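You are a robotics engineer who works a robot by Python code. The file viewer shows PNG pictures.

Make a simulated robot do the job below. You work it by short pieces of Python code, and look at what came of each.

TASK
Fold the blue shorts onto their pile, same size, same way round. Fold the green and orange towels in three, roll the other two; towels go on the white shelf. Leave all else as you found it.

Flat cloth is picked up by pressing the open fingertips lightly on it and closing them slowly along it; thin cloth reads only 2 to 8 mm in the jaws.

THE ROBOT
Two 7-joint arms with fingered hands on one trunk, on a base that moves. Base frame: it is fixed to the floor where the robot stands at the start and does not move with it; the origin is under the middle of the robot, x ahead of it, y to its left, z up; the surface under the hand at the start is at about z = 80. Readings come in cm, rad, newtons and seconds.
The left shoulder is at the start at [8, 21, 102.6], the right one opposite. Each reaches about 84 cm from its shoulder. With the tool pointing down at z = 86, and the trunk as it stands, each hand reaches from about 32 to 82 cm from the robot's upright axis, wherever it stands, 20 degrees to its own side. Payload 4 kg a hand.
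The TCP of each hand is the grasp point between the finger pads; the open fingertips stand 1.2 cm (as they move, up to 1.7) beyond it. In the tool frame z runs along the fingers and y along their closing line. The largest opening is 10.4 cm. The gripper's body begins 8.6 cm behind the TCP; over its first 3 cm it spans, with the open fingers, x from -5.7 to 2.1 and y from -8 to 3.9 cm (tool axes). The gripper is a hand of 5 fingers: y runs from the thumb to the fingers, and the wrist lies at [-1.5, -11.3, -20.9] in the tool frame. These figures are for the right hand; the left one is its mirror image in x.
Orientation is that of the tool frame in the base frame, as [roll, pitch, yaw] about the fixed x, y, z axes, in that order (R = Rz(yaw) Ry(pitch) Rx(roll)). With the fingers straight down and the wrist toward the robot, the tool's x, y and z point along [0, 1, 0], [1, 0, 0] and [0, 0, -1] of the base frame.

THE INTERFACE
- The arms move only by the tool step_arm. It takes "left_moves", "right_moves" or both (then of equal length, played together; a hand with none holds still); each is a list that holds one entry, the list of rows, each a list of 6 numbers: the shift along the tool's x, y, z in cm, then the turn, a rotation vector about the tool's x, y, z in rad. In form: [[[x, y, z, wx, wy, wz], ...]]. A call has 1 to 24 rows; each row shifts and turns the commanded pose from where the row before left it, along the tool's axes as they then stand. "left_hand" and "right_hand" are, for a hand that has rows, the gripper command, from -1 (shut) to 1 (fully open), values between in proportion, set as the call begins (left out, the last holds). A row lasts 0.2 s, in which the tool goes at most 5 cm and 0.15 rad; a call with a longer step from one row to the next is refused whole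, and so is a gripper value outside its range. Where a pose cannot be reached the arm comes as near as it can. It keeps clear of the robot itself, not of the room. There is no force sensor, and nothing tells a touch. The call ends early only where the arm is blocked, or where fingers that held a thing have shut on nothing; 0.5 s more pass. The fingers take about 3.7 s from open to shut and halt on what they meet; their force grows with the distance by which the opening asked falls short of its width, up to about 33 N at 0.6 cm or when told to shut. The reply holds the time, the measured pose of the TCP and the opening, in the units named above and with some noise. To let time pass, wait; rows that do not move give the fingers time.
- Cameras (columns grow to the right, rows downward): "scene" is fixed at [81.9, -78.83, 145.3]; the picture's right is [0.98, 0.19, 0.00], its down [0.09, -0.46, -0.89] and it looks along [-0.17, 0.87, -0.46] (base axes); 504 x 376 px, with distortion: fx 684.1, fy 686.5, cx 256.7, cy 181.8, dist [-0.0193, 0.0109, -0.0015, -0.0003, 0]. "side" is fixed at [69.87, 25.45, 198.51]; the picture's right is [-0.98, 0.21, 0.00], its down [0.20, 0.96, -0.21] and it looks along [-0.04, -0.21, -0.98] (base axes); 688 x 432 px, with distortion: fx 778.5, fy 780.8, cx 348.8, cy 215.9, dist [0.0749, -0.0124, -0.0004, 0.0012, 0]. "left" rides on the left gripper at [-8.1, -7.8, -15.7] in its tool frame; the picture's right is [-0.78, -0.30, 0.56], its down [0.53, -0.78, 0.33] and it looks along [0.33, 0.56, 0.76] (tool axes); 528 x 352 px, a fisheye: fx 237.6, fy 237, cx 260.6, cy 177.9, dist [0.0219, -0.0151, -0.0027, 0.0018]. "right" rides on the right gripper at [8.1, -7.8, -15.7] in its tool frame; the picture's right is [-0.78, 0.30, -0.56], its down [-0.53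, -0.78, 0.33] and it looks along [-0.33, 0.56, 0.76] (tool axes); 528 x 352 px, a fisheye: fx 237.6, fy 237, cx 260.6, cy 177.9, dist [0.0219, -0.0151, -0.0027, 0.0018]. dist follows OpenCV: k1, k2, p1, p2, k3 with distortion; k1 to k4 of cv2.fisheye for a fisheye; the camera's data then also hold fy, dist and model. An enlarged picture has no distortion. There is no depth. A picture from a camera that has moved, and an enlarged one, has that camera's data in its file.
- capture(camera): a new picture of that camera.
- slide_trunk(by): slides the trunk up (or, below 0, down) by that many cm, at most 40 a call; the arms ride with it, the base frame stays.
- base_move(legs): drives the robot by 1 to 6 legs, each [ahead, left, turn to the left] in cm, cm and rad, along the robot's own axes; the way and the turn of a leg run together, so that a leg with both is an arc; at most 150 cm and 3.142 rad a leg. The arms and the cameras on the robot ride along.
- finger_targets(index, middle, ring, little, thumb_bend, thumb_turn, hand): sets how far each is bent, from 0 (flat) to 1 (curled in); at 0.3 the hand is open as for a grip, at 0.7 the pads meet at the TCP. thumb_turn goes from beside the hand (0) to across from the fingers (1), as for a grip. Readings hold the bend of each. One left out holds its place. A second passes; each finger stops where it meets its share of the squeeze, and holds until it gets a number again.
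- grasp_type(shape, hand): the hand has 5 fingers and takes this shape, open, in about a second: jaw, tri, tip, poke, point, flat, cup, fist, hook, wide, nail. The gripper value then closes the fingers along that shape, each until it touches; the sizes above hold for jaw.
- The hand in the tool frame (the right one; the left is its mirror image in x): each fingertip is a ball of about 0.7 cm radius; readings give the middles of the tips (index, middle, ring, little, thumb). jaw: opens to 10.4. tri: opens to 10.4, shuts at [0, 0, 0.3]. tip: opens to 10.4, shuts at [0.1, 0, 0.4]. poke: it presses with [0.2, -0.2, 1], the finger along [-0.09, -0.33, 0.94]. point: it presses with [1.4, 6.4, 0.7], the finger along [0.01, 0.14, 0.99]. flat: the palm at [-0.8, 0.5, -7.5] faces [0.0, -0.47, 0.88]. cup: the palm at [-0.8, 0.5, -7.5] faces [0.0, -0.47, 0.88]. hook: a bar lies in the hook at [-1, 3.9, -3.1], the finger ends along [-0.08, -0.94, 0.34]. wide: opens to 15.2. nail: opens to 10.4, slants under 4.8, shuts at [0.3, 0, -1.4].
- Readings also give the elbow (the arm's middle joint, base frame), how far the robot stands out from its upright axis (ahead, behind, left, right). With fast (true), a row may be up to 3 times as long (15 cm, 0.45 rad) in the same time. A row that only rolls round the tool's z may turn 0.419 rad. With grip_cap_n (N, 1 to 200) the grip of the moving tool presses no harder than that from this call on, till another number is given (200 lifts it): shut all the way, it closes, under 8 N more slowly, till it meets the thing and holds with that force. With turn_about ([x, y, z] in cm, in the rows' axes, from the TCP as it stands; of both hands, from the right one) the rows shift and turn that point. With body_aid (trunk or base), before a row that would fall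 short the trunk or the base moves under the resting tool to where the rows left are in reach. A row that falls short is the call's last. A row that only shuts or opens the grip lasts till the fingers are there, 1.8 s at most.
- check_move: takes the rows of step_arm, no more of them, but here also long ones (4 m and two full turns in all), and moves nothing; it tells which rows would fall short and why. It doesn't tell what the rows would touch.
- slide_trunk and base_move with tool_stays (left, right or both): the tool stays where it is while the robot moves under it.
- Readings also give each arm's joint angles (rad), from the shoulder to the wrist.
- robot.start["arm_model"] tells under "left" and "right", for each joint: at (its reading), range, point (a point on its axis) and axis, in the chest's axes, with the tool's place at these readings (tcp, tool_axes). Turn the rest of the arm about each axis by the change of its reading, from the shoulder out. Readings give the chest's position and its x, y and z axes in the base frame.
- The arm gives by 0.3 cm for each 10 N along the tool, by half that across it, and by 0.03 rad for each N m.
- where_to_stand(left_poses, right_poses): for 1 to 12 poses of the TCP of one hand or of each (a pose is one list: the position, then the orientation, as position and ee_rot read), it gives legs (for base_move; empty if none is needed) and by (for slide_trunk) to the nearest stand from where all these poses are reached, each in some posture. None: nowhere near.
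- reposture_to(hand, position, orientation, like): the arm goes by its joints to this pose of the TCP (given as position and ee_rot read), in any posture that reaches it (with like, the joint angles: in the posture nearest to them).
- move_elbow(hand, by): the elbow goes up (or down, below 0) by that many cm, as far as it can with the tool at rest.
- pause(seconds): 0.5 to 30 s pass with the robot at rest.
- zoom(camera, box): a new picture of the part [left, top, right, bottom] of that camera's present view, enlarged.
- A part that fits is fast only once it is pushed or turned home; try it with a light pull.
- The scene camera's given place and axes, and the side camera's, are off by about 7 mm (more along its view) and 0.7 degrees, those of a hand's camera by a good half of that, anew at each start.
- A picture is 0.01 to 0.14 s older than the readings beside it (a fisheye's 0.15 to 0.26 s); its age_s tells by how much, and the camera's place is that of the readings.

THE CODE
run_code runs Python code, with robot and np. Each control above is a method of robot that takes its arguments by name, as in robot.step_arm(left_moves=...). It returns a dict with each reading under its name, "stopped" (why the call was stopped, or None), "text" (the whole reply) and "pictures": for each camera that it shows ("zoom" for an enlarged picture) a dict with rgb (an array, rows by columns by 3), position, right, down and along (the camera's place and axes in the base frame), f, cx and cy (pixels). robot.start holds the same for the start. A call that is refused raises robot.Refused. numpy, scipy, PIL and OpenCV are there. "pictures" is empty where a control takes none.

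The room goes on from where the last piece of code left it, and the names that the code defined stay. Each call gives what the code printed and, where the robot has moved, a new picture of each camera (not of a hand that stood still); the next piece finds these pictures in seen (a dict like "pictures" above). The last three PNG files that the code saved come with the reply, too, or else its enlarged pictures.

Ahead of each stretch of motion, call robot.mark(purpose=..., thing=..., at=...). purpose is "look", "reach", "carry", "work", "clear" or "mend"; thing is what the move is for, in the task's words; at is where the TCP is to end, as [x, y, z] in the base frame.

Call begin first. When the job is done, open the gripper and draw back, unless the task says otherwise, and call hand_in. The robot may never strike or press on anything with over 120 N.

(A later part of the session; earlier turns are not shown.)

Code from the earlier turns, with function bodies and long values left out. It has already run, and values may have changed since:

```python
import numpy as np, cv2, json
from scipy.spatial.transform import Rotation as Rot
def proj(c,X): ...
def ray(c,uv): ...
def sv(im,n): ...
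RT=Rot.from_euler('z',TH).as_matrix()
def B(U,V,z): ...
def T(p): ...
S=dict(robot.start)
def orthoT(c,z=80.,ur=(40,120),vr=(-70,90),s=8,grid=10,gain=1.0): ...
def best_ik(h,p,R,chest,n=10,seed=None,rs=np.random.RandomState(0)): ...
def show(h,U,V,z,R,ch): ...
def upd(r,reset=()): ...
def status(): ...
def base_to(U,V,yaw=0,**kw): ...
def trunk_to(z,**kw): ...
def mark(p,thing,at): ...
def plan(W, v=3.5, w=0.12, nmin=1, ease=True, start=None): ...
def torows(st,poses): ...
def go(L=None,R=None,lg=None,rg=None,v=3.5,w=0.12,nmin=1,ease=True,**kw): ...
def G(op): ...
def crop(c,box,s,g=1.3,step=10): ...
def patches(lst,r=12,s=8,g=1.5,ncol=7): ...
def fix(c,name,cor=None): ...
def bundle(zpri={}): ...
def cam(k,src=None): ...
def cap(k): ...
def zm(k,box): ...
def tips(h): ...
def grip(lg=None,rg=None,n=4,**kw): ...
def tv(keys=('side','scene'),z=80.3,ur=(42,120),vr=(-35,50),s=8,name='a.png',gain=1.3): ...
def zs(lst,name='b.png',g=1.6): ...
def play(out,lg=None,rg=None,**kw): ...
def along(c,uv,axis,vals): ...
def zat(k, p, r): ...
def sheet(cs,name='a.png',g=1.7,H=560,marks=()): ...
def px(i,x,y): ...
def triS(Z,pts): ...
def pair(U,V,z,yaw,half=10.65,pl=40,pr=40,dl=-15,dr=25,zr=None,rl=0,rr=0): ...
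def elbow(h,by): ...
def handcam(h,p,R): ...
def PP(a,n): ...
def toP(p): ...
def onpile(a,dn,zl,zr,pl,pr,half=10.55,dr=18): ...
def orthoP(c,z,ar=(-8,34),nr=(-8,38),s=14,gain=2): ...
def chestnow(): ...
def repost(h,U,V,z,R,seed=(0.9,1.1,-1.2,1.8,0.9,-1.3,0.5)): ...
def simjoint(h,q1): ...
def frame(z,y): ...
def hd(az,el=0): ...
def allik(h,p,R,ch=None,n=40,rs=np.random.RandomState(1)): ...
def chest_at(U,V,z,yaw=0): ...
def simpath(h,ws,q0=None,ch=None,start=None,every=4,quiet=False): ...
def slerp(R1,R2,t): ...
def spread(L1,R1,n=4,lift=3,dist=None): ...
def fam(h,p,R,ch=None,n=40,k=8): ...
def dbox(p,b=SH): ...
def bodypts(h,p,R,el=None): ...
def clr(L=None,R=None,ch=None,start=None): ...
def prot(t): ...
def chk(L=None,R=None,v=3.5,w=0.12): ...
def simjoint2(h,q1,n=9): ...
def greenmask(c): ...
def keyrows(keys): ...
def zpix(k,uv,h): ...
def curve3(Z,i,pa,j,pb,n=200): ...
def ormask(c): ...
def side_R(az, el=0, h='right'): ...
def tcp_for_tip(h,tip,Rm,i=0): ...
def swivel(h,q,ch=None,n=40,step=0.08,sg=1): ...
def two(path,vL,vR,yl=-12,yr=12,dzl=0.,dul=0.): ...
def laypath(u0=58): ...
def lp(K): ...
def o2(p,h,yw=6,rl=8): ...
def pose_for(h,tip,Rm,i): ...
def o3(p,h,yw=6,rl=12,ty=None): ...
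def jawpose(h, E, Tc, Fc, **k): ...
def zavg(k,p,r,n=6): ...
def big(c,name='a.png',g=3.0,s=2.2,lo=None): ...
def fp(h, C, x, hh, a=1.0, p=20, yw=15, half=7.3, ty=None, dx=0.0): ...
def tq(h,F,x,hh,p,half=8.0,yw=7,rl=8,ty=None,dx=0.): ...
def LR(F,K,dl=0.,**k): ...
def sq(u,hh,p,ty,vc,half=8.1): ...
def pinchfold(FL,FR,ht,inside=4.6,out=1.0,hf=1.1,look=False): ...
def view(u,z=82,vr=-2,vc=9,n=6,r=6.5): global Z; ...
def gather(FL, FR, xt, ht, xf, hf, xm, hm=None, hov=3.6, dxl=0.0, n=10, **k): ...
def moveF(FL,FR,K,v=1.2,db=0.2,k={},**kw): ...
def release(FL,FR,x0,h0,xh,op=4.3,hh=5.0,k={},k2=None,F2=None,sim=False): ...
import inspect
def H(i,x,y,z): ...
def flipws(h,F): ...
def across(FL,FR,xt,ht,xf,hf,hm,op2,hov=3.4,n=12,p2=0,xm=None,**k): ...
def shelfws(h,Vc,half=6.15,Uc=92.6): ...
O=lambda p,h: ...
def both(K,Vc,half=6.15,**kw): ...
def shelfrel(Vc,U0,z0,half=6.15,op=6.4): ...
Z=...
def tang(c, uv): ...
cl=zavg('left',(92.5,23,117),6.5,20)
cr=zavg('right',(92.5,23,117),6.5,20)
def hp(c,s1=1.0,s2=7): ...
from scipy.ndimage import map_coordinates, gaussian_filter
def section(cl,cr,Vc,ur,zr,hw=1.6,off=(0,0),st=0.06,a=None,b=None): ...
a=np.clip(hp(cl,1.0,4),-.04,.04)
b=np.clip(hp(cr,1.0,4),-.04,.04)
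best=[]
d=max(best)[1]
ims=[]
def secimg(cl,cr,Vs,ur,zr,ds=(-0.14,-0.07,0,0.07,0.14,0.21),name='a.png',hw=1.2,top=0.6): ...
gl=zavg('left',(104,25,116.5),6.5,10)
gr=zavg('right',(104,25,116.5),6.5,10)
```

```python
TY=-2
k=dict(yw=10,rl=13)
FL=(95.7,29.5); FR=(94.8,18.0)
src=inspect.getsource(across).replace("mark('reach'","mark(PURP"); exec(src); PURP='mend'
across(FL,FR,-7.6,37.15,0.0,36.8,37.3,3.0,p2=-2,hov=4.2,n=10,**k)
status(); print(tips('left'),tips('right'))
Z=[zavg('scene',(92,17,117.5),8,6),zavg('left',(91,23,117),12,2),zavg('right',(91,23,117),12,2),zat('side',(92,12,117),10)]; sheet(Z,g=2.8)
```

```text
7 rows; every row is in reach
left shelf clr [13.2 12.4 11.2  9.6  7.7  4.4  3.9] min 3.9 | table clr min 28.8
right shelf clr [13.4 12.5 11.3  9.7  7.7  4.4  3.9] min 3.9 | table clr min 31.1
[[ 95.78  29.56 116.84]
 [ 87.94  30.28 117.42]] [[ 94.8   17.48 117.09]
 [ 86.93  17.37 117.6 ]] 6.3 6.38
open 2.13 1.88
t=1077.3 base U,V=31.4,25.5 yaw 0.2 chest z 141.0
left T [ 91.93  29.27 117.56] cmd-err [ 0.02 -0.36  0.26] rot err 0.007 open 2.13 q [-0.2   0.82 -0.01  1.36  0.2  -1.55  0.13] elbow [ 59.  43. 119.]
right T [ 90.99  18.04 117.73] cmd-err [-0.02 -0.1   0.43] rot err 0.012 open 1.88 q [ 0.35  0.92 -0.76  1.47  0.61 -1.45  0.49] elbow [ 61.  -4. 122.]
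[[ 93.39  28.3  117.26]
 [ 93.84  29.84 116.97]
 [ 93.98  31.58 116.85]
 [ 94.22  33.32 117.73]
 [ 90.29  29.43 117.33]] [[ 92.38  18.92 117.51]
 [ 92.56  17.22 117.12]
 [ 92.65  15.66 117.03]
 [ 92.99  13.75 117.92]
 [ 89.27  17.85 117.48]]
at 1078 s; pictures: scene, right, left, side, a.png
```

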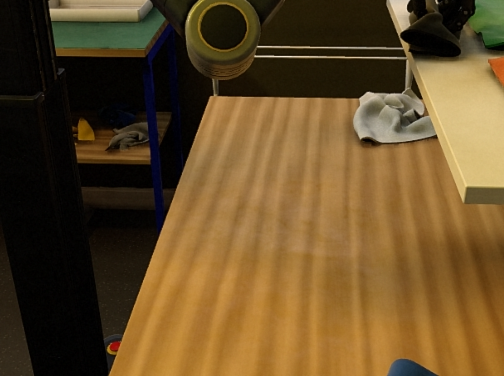

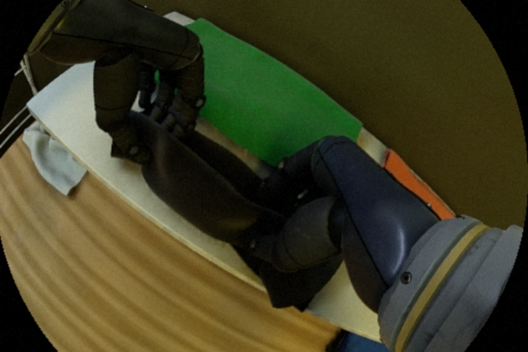

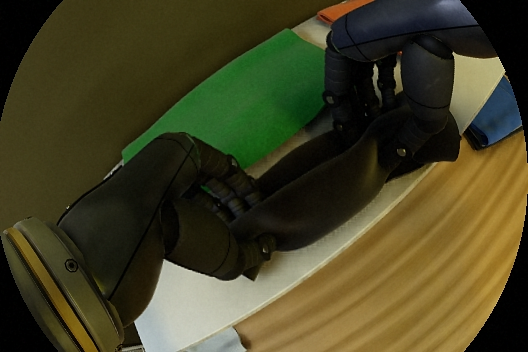

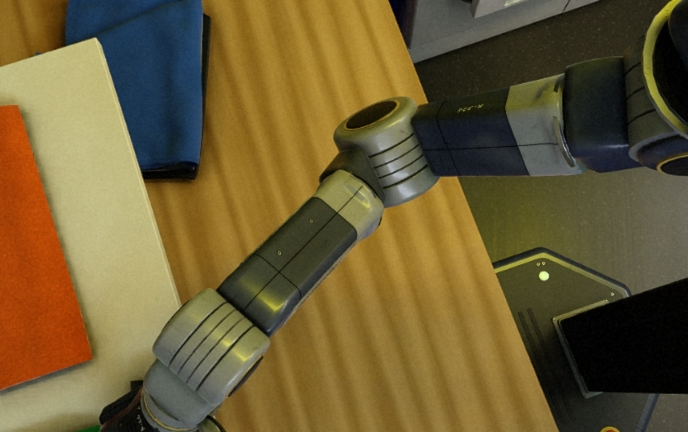

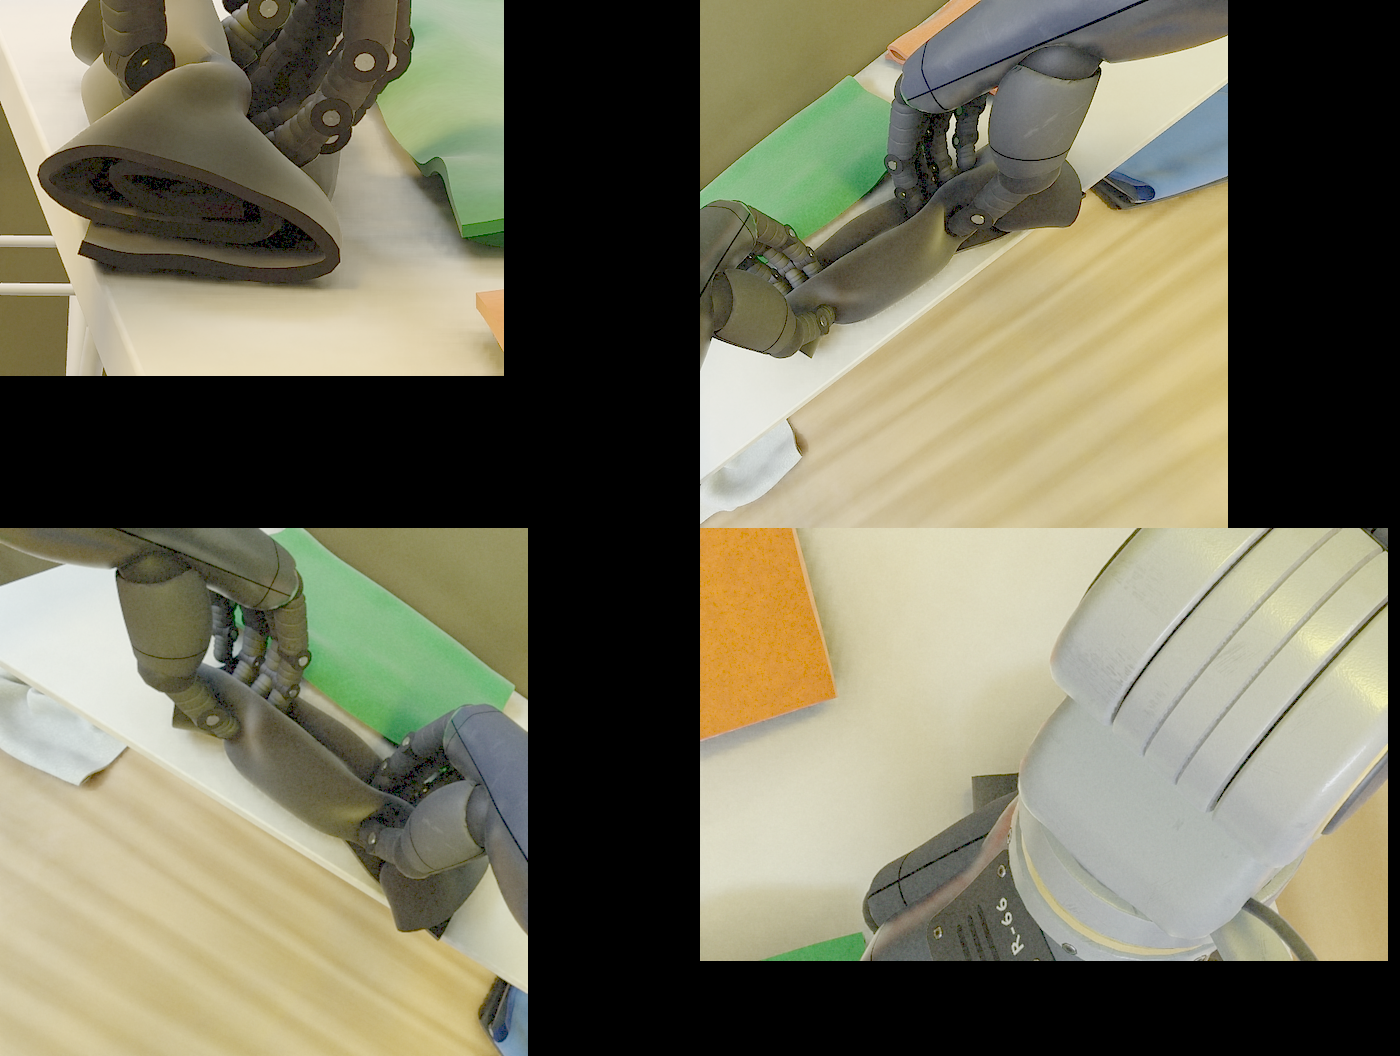

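```python
mark('mend','dark grey towel',(90,18,123.5))
Ls=[(91.8,29.6,119.5,o3(5,'left',ty=-1,**k)),(90.3,29.6,123.5,o3(28,'left',ty=0,**k))]
Rs=[(91.1,18.1,119.5,o3(5,'right',ty=-1,**k)),(90.3,18.1,123.5,o3(28,'right',ty=0,**k))]
if chk(L=Ls,R=Rs): go(L=Ls,R=Rs,v=1.2,w=0.08)
status()
Z=[zavg('scene',(91,17,119),8,6),zavg('left',(90,23,121),12,2),zavg('right',(90,23,121),12,2)]; sheet(Z,g=2.8)
```

```text
6 rows; every row is in reach
t=1080.2 base U,V=31.4,25.5 yaw 0.2 chest z 141.0
left T [ 90.21  29.33 123.57] cmd-err [-0.09 -0.27  0.07] rot err 0.004 open 2.13 q [-0.26  0.51 -0.04  1.82  0.   -1.18  0.27] elbow [ 52.  43. 114.]
right T [ 90.18  17.91 123.56] cmd-err [-0.12 -0.19  0.06] rot err 0.006 open 3.08 q [ 0.48  0.64 -0.84  1.87  0.22 -1.14  0.58] elbow [ 54.  -4. 116.]
at 1080 s; pictures: scene, right, left, side, a.png
```

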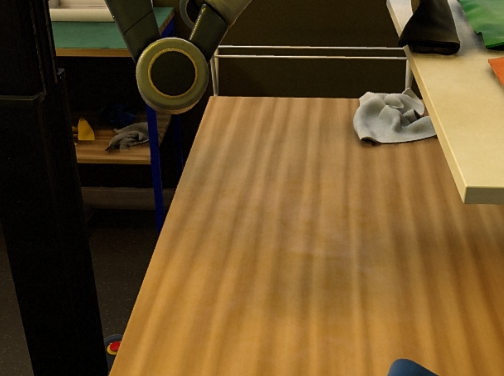

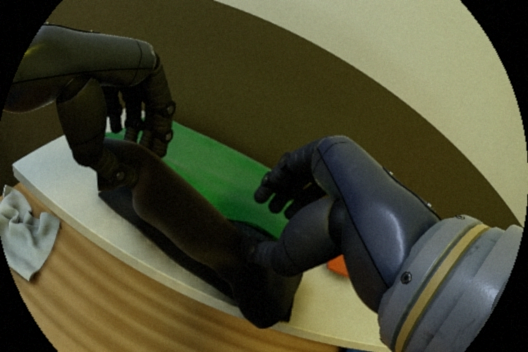

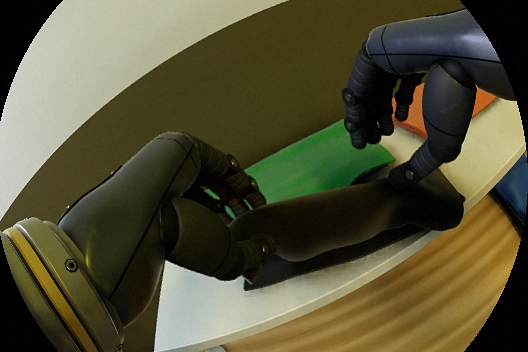

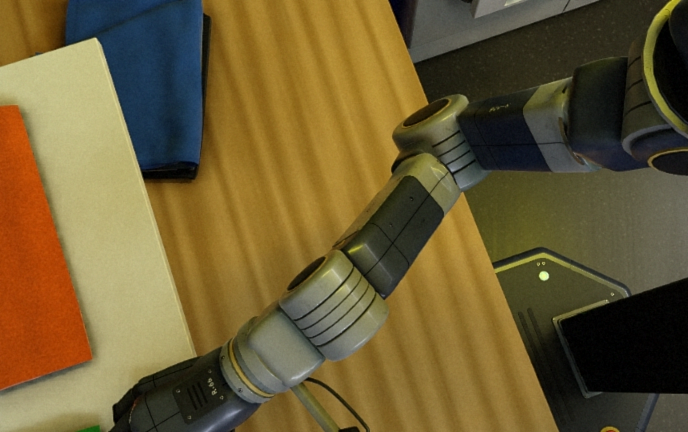

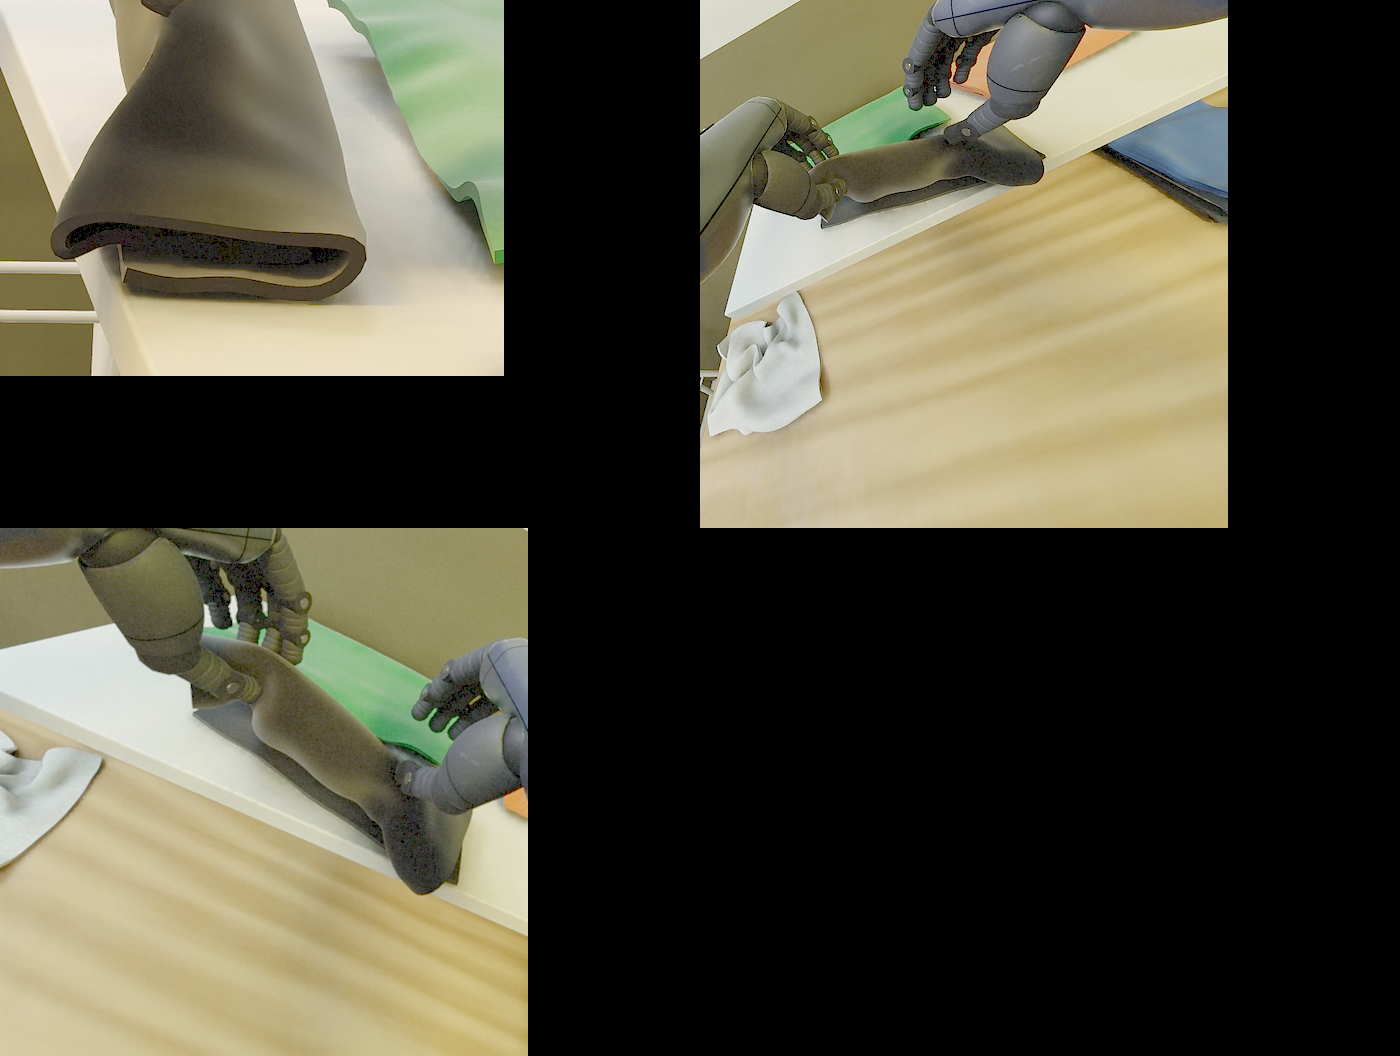

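```python
Z=[zavg('scene',(90,14,117),8,6),zavg('left',(90,14,117),9,3),zavg('right',(90,14,117),9,3),zat('side',(92,12,117),10)]; sheet(Z,g=2.8)
tv(('left','right'),z=116.3,ur=(80,102),vr=(4,38),s=18,gain=2.2,name='b.png')
print(H(0,*proj(Z[0],B(90,14,117)),117))
```

```text
[ 90.  14. 117.]
at 1080 s; pictures: a.png, b.png
```

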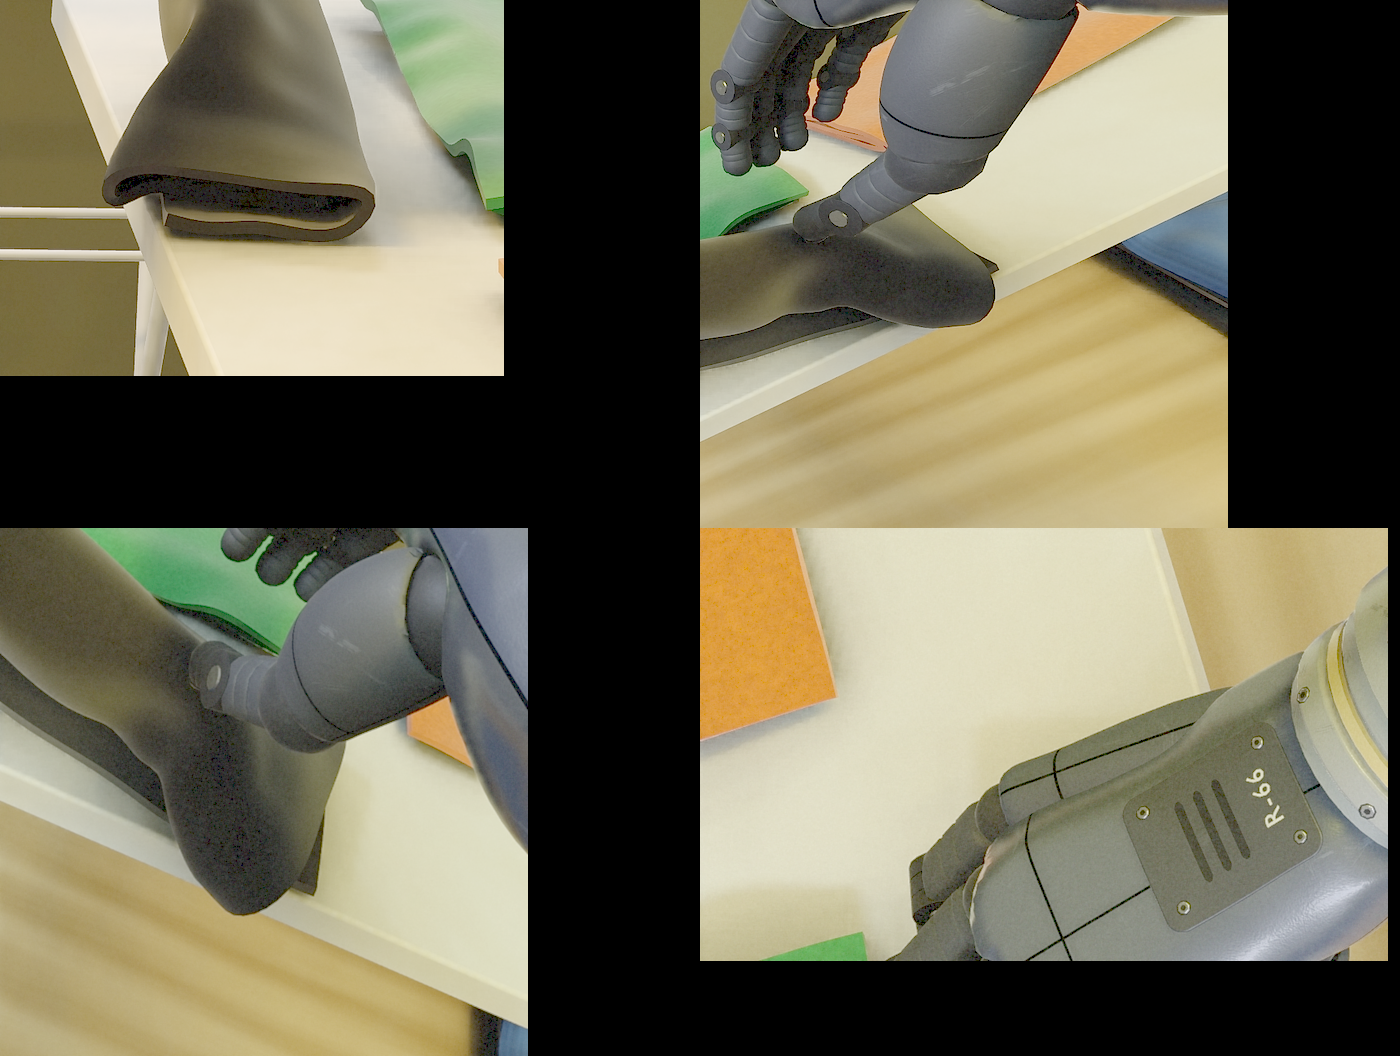

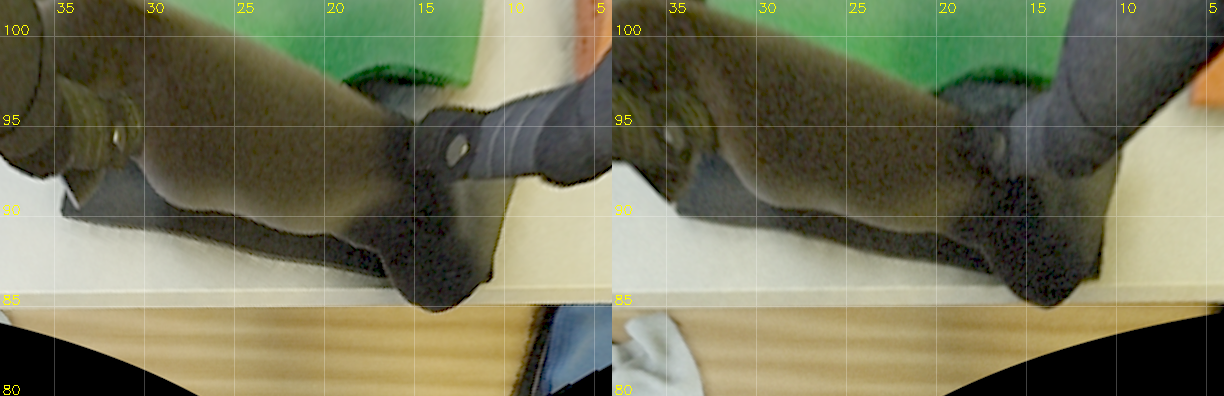

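```python
TY=0
k=dict(yw=6,rl=11)
E=(94.7,14.9)
w0=jawpose('right',E,(-10.9,41.0),(0.1,41.4),**k)[0]; w1,op=jawpose('right',E,(-11.0,36.9),(0,36.2),**k)
w2=(90.9,15.0,117.2,o3(-3,'right',**k))
print(op)
if chk(R=[w0,w1,w2]) and clr(R=[w0,w1,w2])>2:
    mark('mend','dark grey towel',w2[:3])
    go(R=[w0],nmin=10,rg=G(op+0.1)); print(S['right_opening'])
    go(R=[w1],v=1.0); print(tips('right'),S['right_opening'])
    go(R=[w2],nmin=13,ease=False,rg=G(1.9))
status(); print(tips('right'))
Z=[zavg('scene',(91,14,117.5),8,6),zavg('left',(90,20,119),12,2),zavg('right',(90,20,119),12,2)]; sheet(Z,g=2.8)
```

```text
9.622250223978767
8 rows; every row is in reach
right shelf clr [10.2 10.6 10.4  9.7  8.6  5.5  3.5  3.9] min 3.5 | table clr min 31.4
9.52
[[ 94.6   16.02 116.2 ]
 [ 94.68  14.31 115.91]
 [ 94.91  12.57 115.95]
 [ 95.01  10.76 117.43]
 [ 83.5   14.11 116.86]] 9.52
t=1087.5 base U,V=31.4,25.5 yaw 0.2 chest z 141.0
left T [ 90.21  29.34 123.54] cmd-err [-0.09 -0.26  0.04] rot err 0.003 open 2.13 q [-0.26  0.51 -0.04  1.83  0.   -1.19  0.27] elbow [ 52.  43. 114.]
right T [ 90.86  14.82 117.23] cmd-err [-0.04 -0.18  0.03] rot err 0.005 open 1.26 q [ 0.39  0.91 -0.75  1.48  0.59 -1.5   0.46] elbow [ 60.  -5. 121.]
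[[ 91.98  15.66 116.79]
 [ 92.32  13.9  116.61]
 [ 91.91  12.1  116.67]
 [ 92.23  10.58 117.61]
 [ 89.22  14.8  116.99]]
at 1088 s; pictures: scene, right, side, a.png
```

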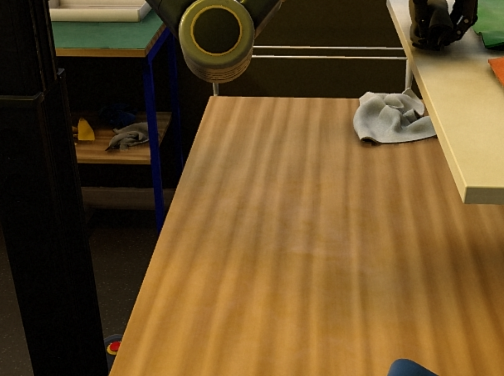

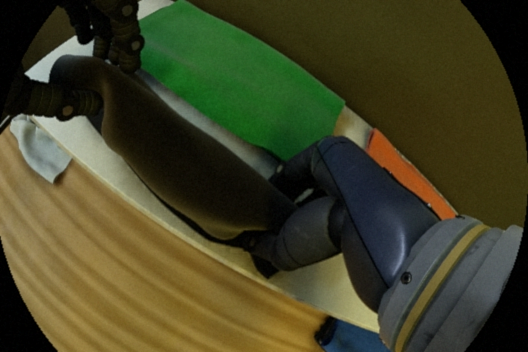

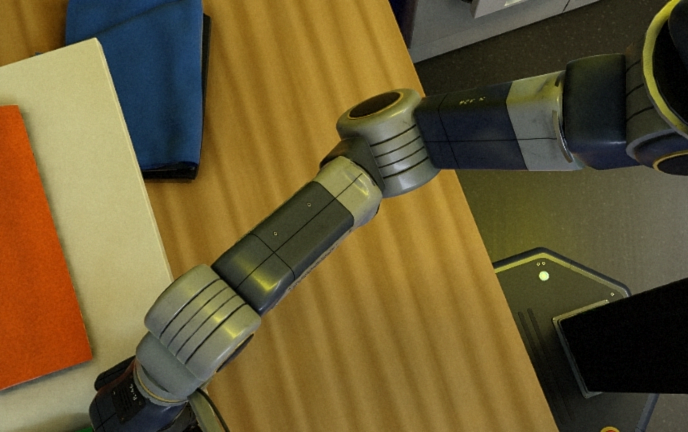

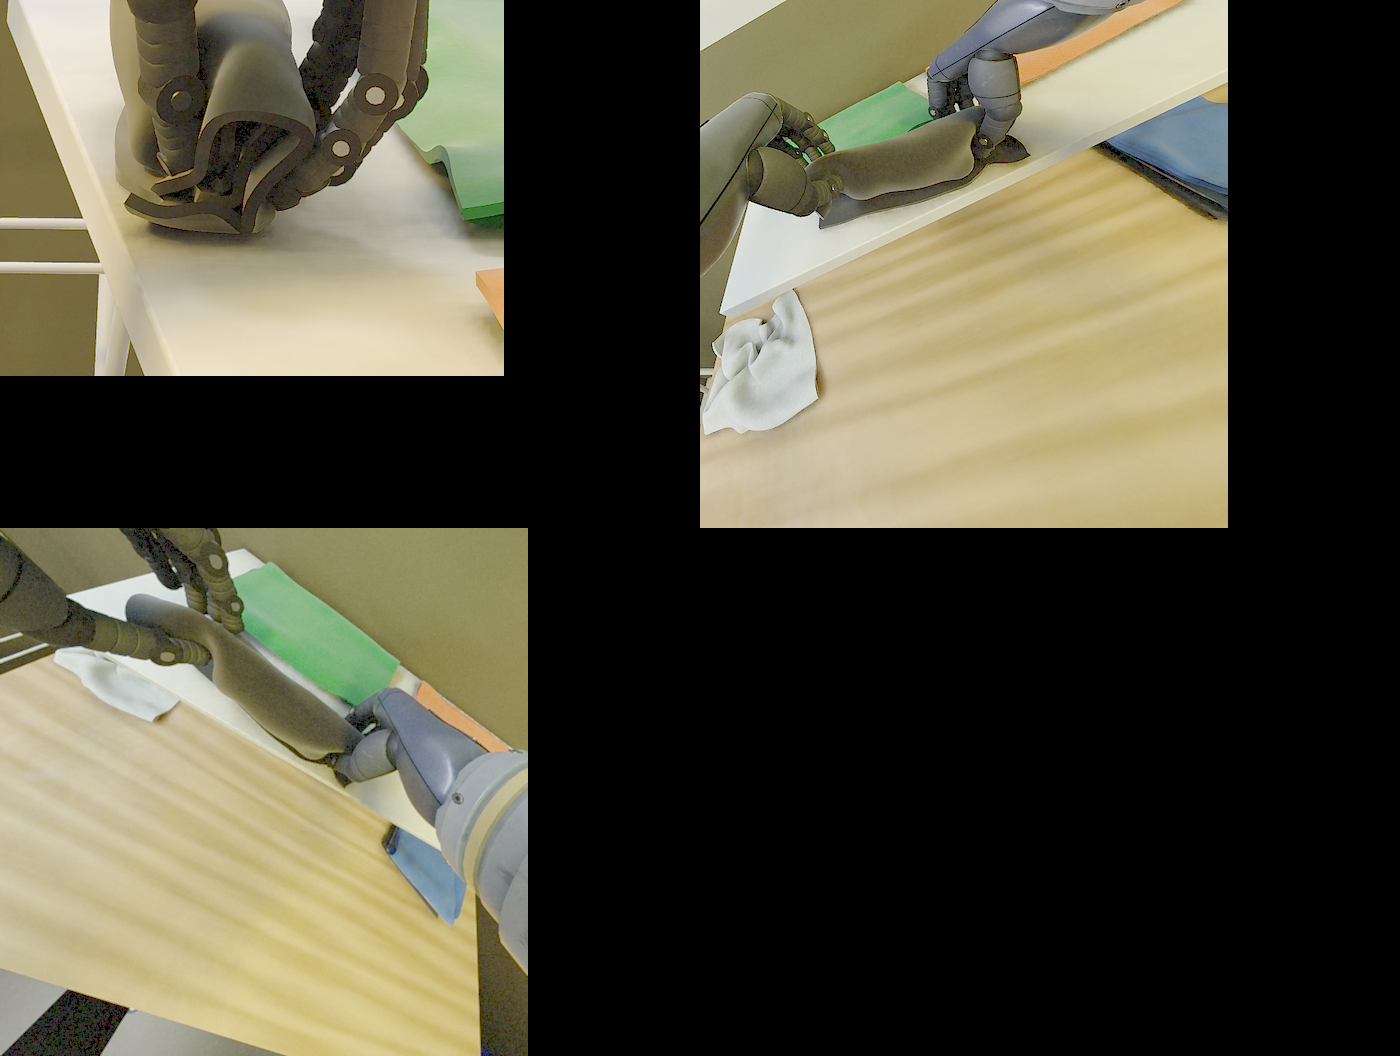

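```python
kR=dict(yw=6,rl=11); kL=dict(yw=10,rl=13)
O=lambda p,h:o3(p,h,ty=0,**(kL if h=='left' else kR))
Rs=[(90.8,15.0,119.5,O(5,'right')),(89.3,15.0,125.0,O(30,'right'))]
Ls=[(90.2,29.6,123.7,O(28,'left')),(89.3,29.6,125.0,O(30,'left'))]
mark('mend','dark grey towel',Rs[-1][:3])
if chk(L=Ls,R=Rs): go(L=Ls,R=Rs,v=1.2,w=0.08)
status()
Z=[zavg('scene',(90,14,120),8,6),zavg('left',(89,22,121),12,2),zavg('right',(89,22,121),12,2)]; sheet(Z,g=3)
```

```text
7 rows; every row is in reach
t=1090.4 base U,V=31.4,25.5 yaw 0.2 chest z 140.9
left T [ 89.22  29.4  125.13] cmd-err [-0.08 -0.2   0.13] rot err 0.006 open 2.13 q [-0.26  0.51 -0.05  1.88 -0.02 -1.21  0.28] elbow [ 52.  43. 114.]
right T [ 89.17  14.81 125.01] cmd-err [-0.13 -0.19  0.01] rot err 0.002 open 1.23 q [ 0.53  0.62 -0.84  1.96  0.16 -1.2   0.58] elbow [ 53.  -5. 116.]
at 1090 s; pictures: scene, right, left, side, a.png
```

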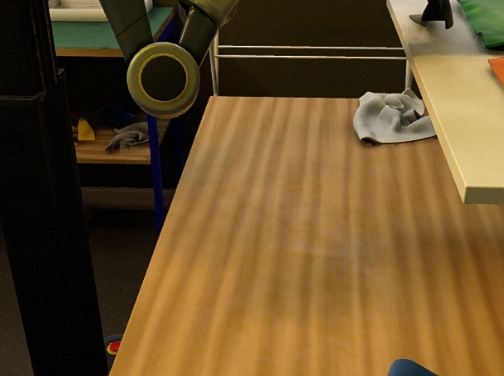

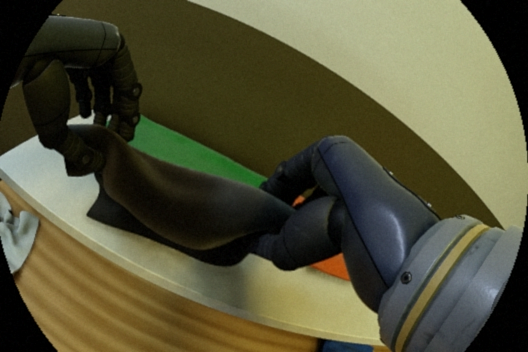

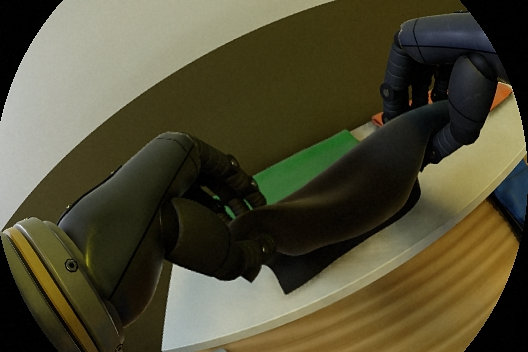

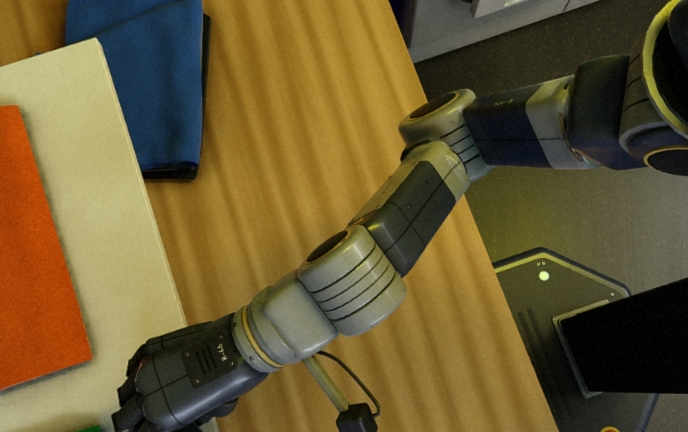

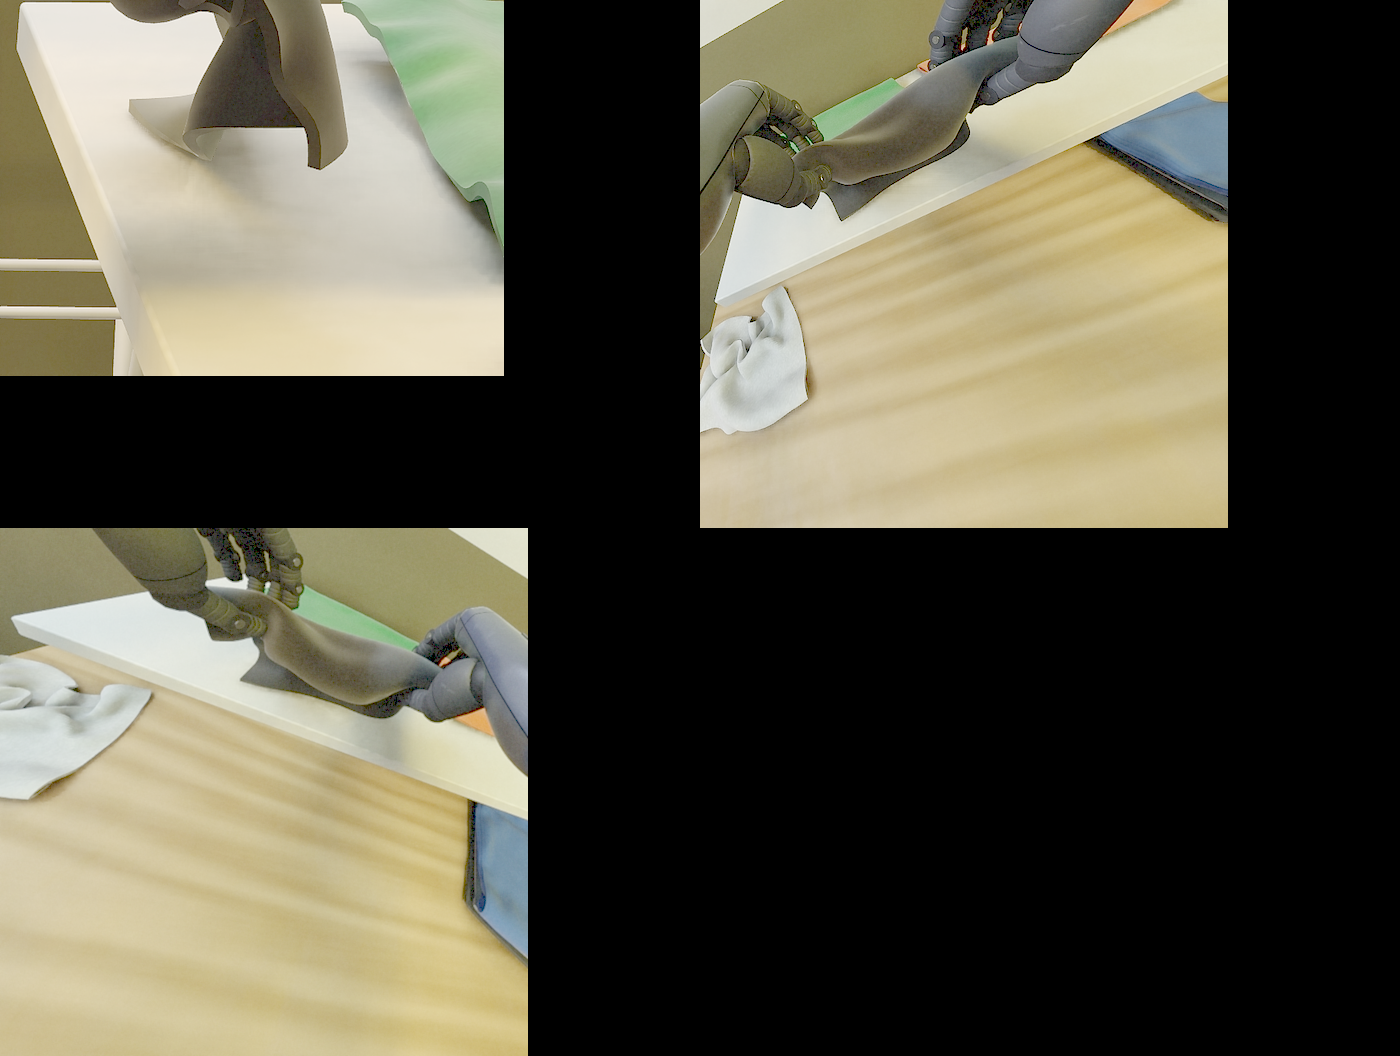

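```python
def both2(K,VL,VR,**kw):
    Ls=[(u,VL,z,O(p,'left')) for u,z,p in K]; Rs=[(u,VR,z,O(p,'right')) for u,z,p in K]
    if chk(L=Ls,R=Rs) and clr(L=Ls,R=Rs)>1: return go(L=Ls,R=Rs,**kw)
mark('mend','dark grey towel',(82.5,14.7,120.5))
both2([(87.5,126,30),(83.5,125.5,32),(82.0,120.5,34)],29.8,14.7,v=1.3,lg=G(2.1))
status()
Z=[zavg('scene',(82,14,117),8,8),zavg('left',(82,22,117),12,3),zavg('right',(82,22,117),12,3),zat('side',(82,14,117),10)]; sheet(Z,g=3)
```

```text
5 rows; every row is in reach
left shelf clr [12.7 13.8 13.2 10.9  9.1] min 9.1 | table clr min 25.4
right shelf clr [12.8 13.9 13.4 11.2  9.4] min 9.4 | table clr min 26.0
t=1093.1 base U,V=31.4,25.5 yaw 0.2 chest z 140.9
left T [ 81.89  29.6  120.62] cmd-err [-0.11 -0.2   0.12] rot err 0.005 open 2.27 q [-0.32  0.13 -0.09  2.11 -0.17 -1.    0.39] elbow [ 41.  46. 111.]
right T [ 81.92  14.59 120.47] cmd-err [-0.08 -0.11 -0.03] rot err 0.006 open 1.2 q [ 0.77  0.1  -1.    2.18 -0.05 -0.99  0.33] elbow [ 40.   2. 111.]
at 1098 s; pictures: scene, right, left, side, a.png
```

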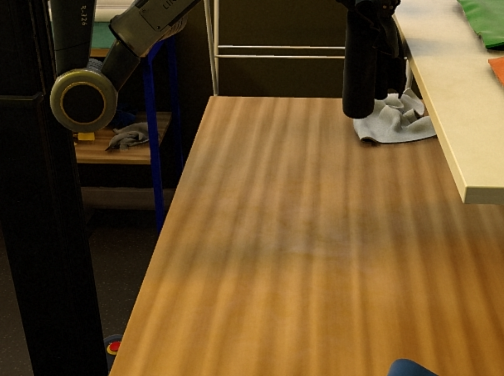

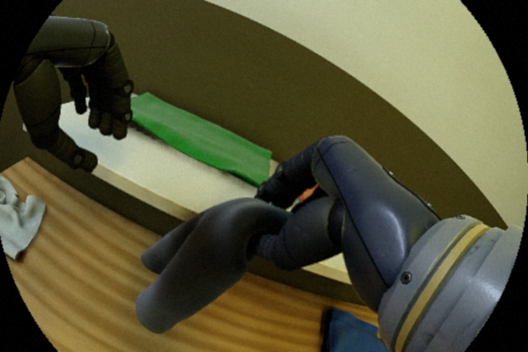

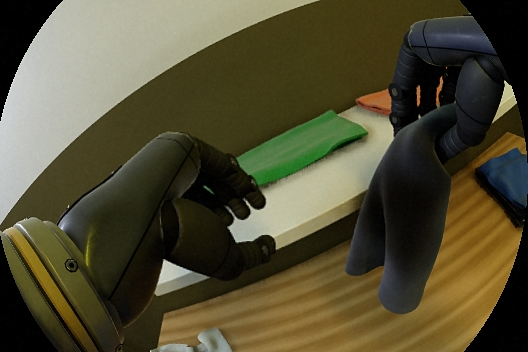

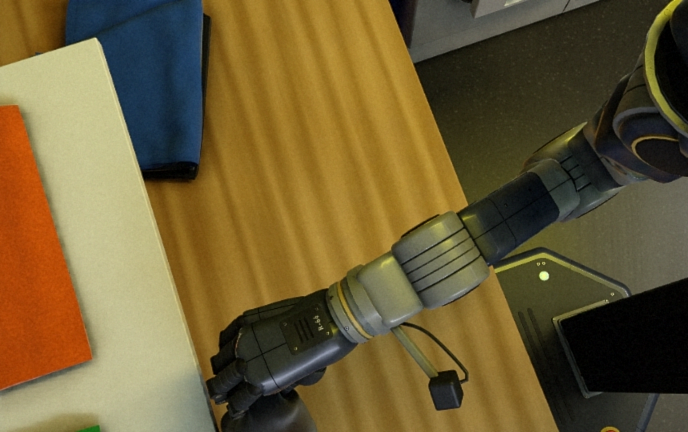

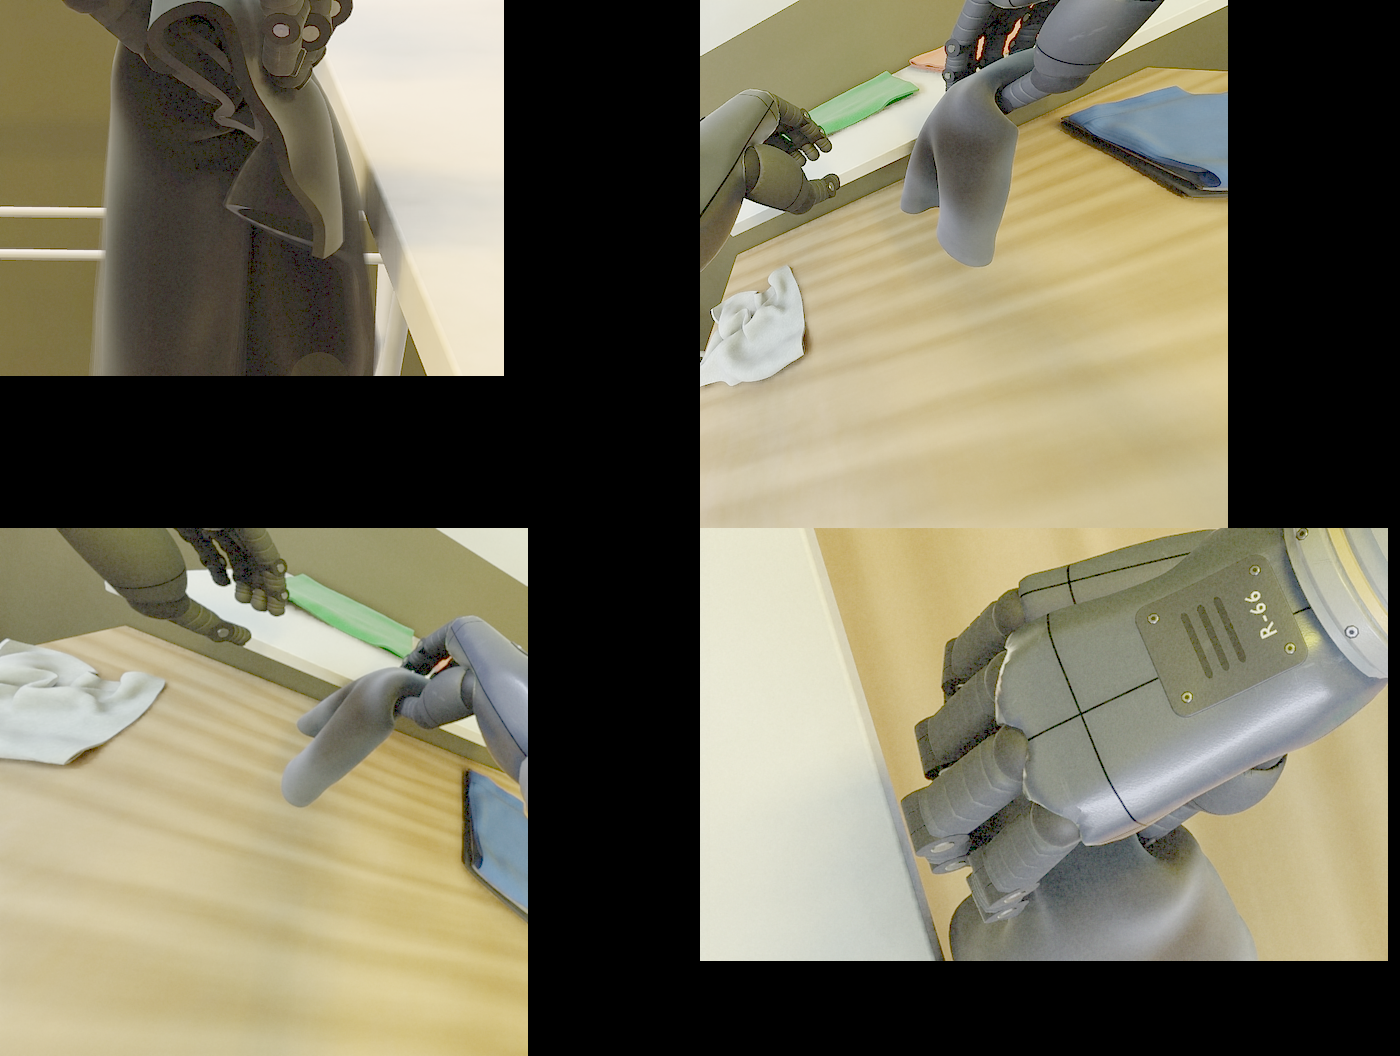

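```python
Z=[zavg('scene',(81,19,110),13,10),zavg('left',(81,19,110),11,4),zavg('right',(81,19,110),11,4),zavg('side',(81,18,112),9,4)]; sheet(Z,g=3.2)
big(zavg('scene',(81,19,104),6.5,12),'b.png',g=3.5,s=2)
print(tips('right'))
```

```text
[[ 83.16  15.29 120.86]
 [ 83.37  13.5  120.73]
 [ 82.83  11.77 120.36]
 [ 82.38  10.2  121.15]
 [ 80.71  14.72 119.34]]
at 1098 s; pictures: a.png, b.png
```

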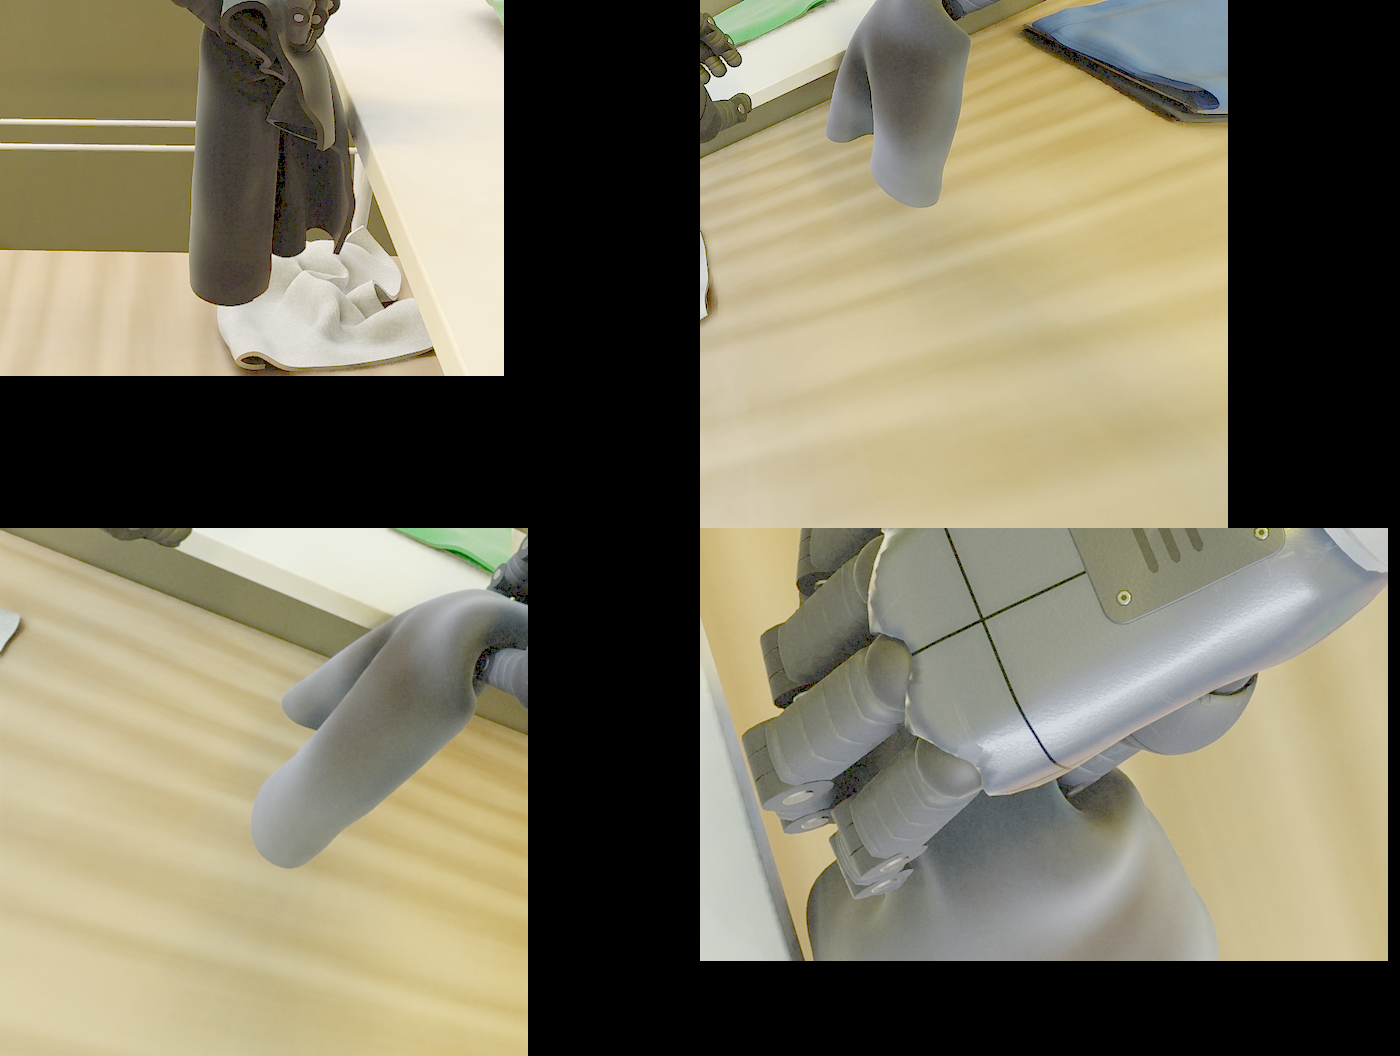

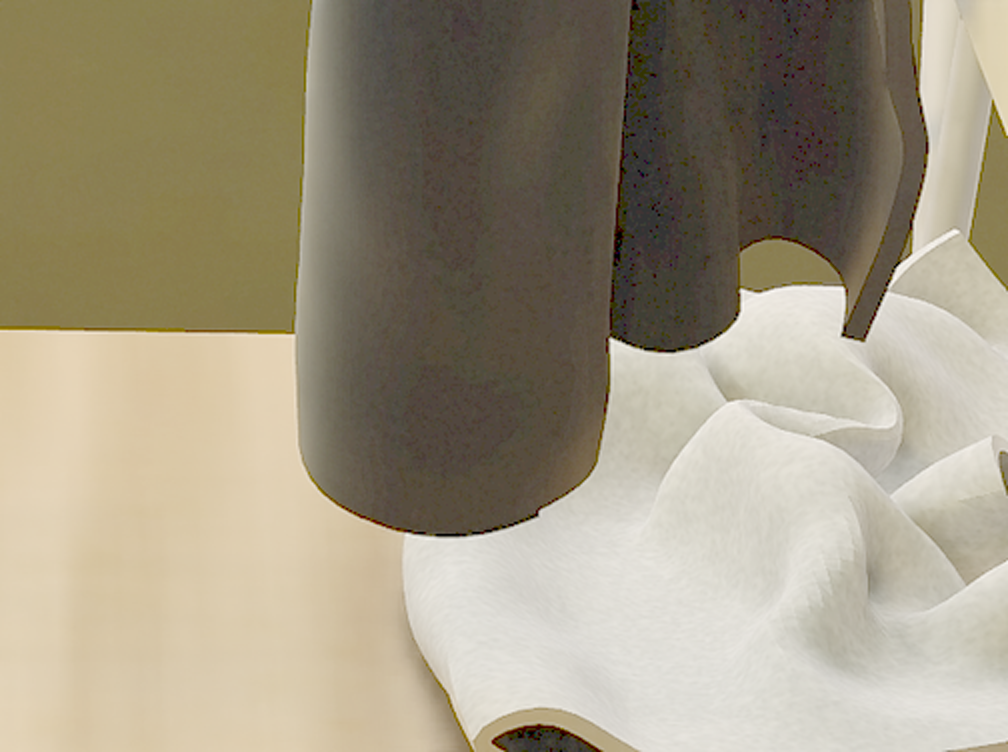

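```python
print('bottom',triS(Z,{0:(230,288),1:(906,190),2:(287,835)}))
def axis_at(z):
    # mean of the silhouette-centre planes
    out=[]
    A=[];b=[]
    for i,(p1,p2) in {0:((230,285),(238,130)),1:((906,190),(917,90)),2:((287,835),(385,735))}.items():
        c=Z[i]; r1=ray(c,px(i,*p1))[0]; r2=ray(c,px(i,*p2))[0]; n=np.cross(r1,r2); n/=np.linalg.norm(n)
        A.append(n[:2]); b.append(n@c['position']-n[2]*z)
    x=np.linalg.lstsq(np.array(A),np.array(b),rcond=None)[0]; return T([*x,z]).round(1)
for z in (101,105,110): print(axis_at(z))
print('flap',triS(Z,{0:(322,232),1:(838,135),2:(292,712)}))
Rx=lambda a:RT@Rot.from_euler('x',a,degrees=True).as_matrix()@RT.T
```

```text
bottom (array([ 79.7,  19.9, 101.9]), [0.49, 0.25, 0.25])
[ 80.1  19.6 101. ]
[ 80.   18.8 105. ]
[ 79.8  17.8 110. ]
flap (array([ 85.8,  23.2, 104.7]), [0.41, 0.21, 0.42])
at 1098 s; pictures: none, as the robot has not moved
```

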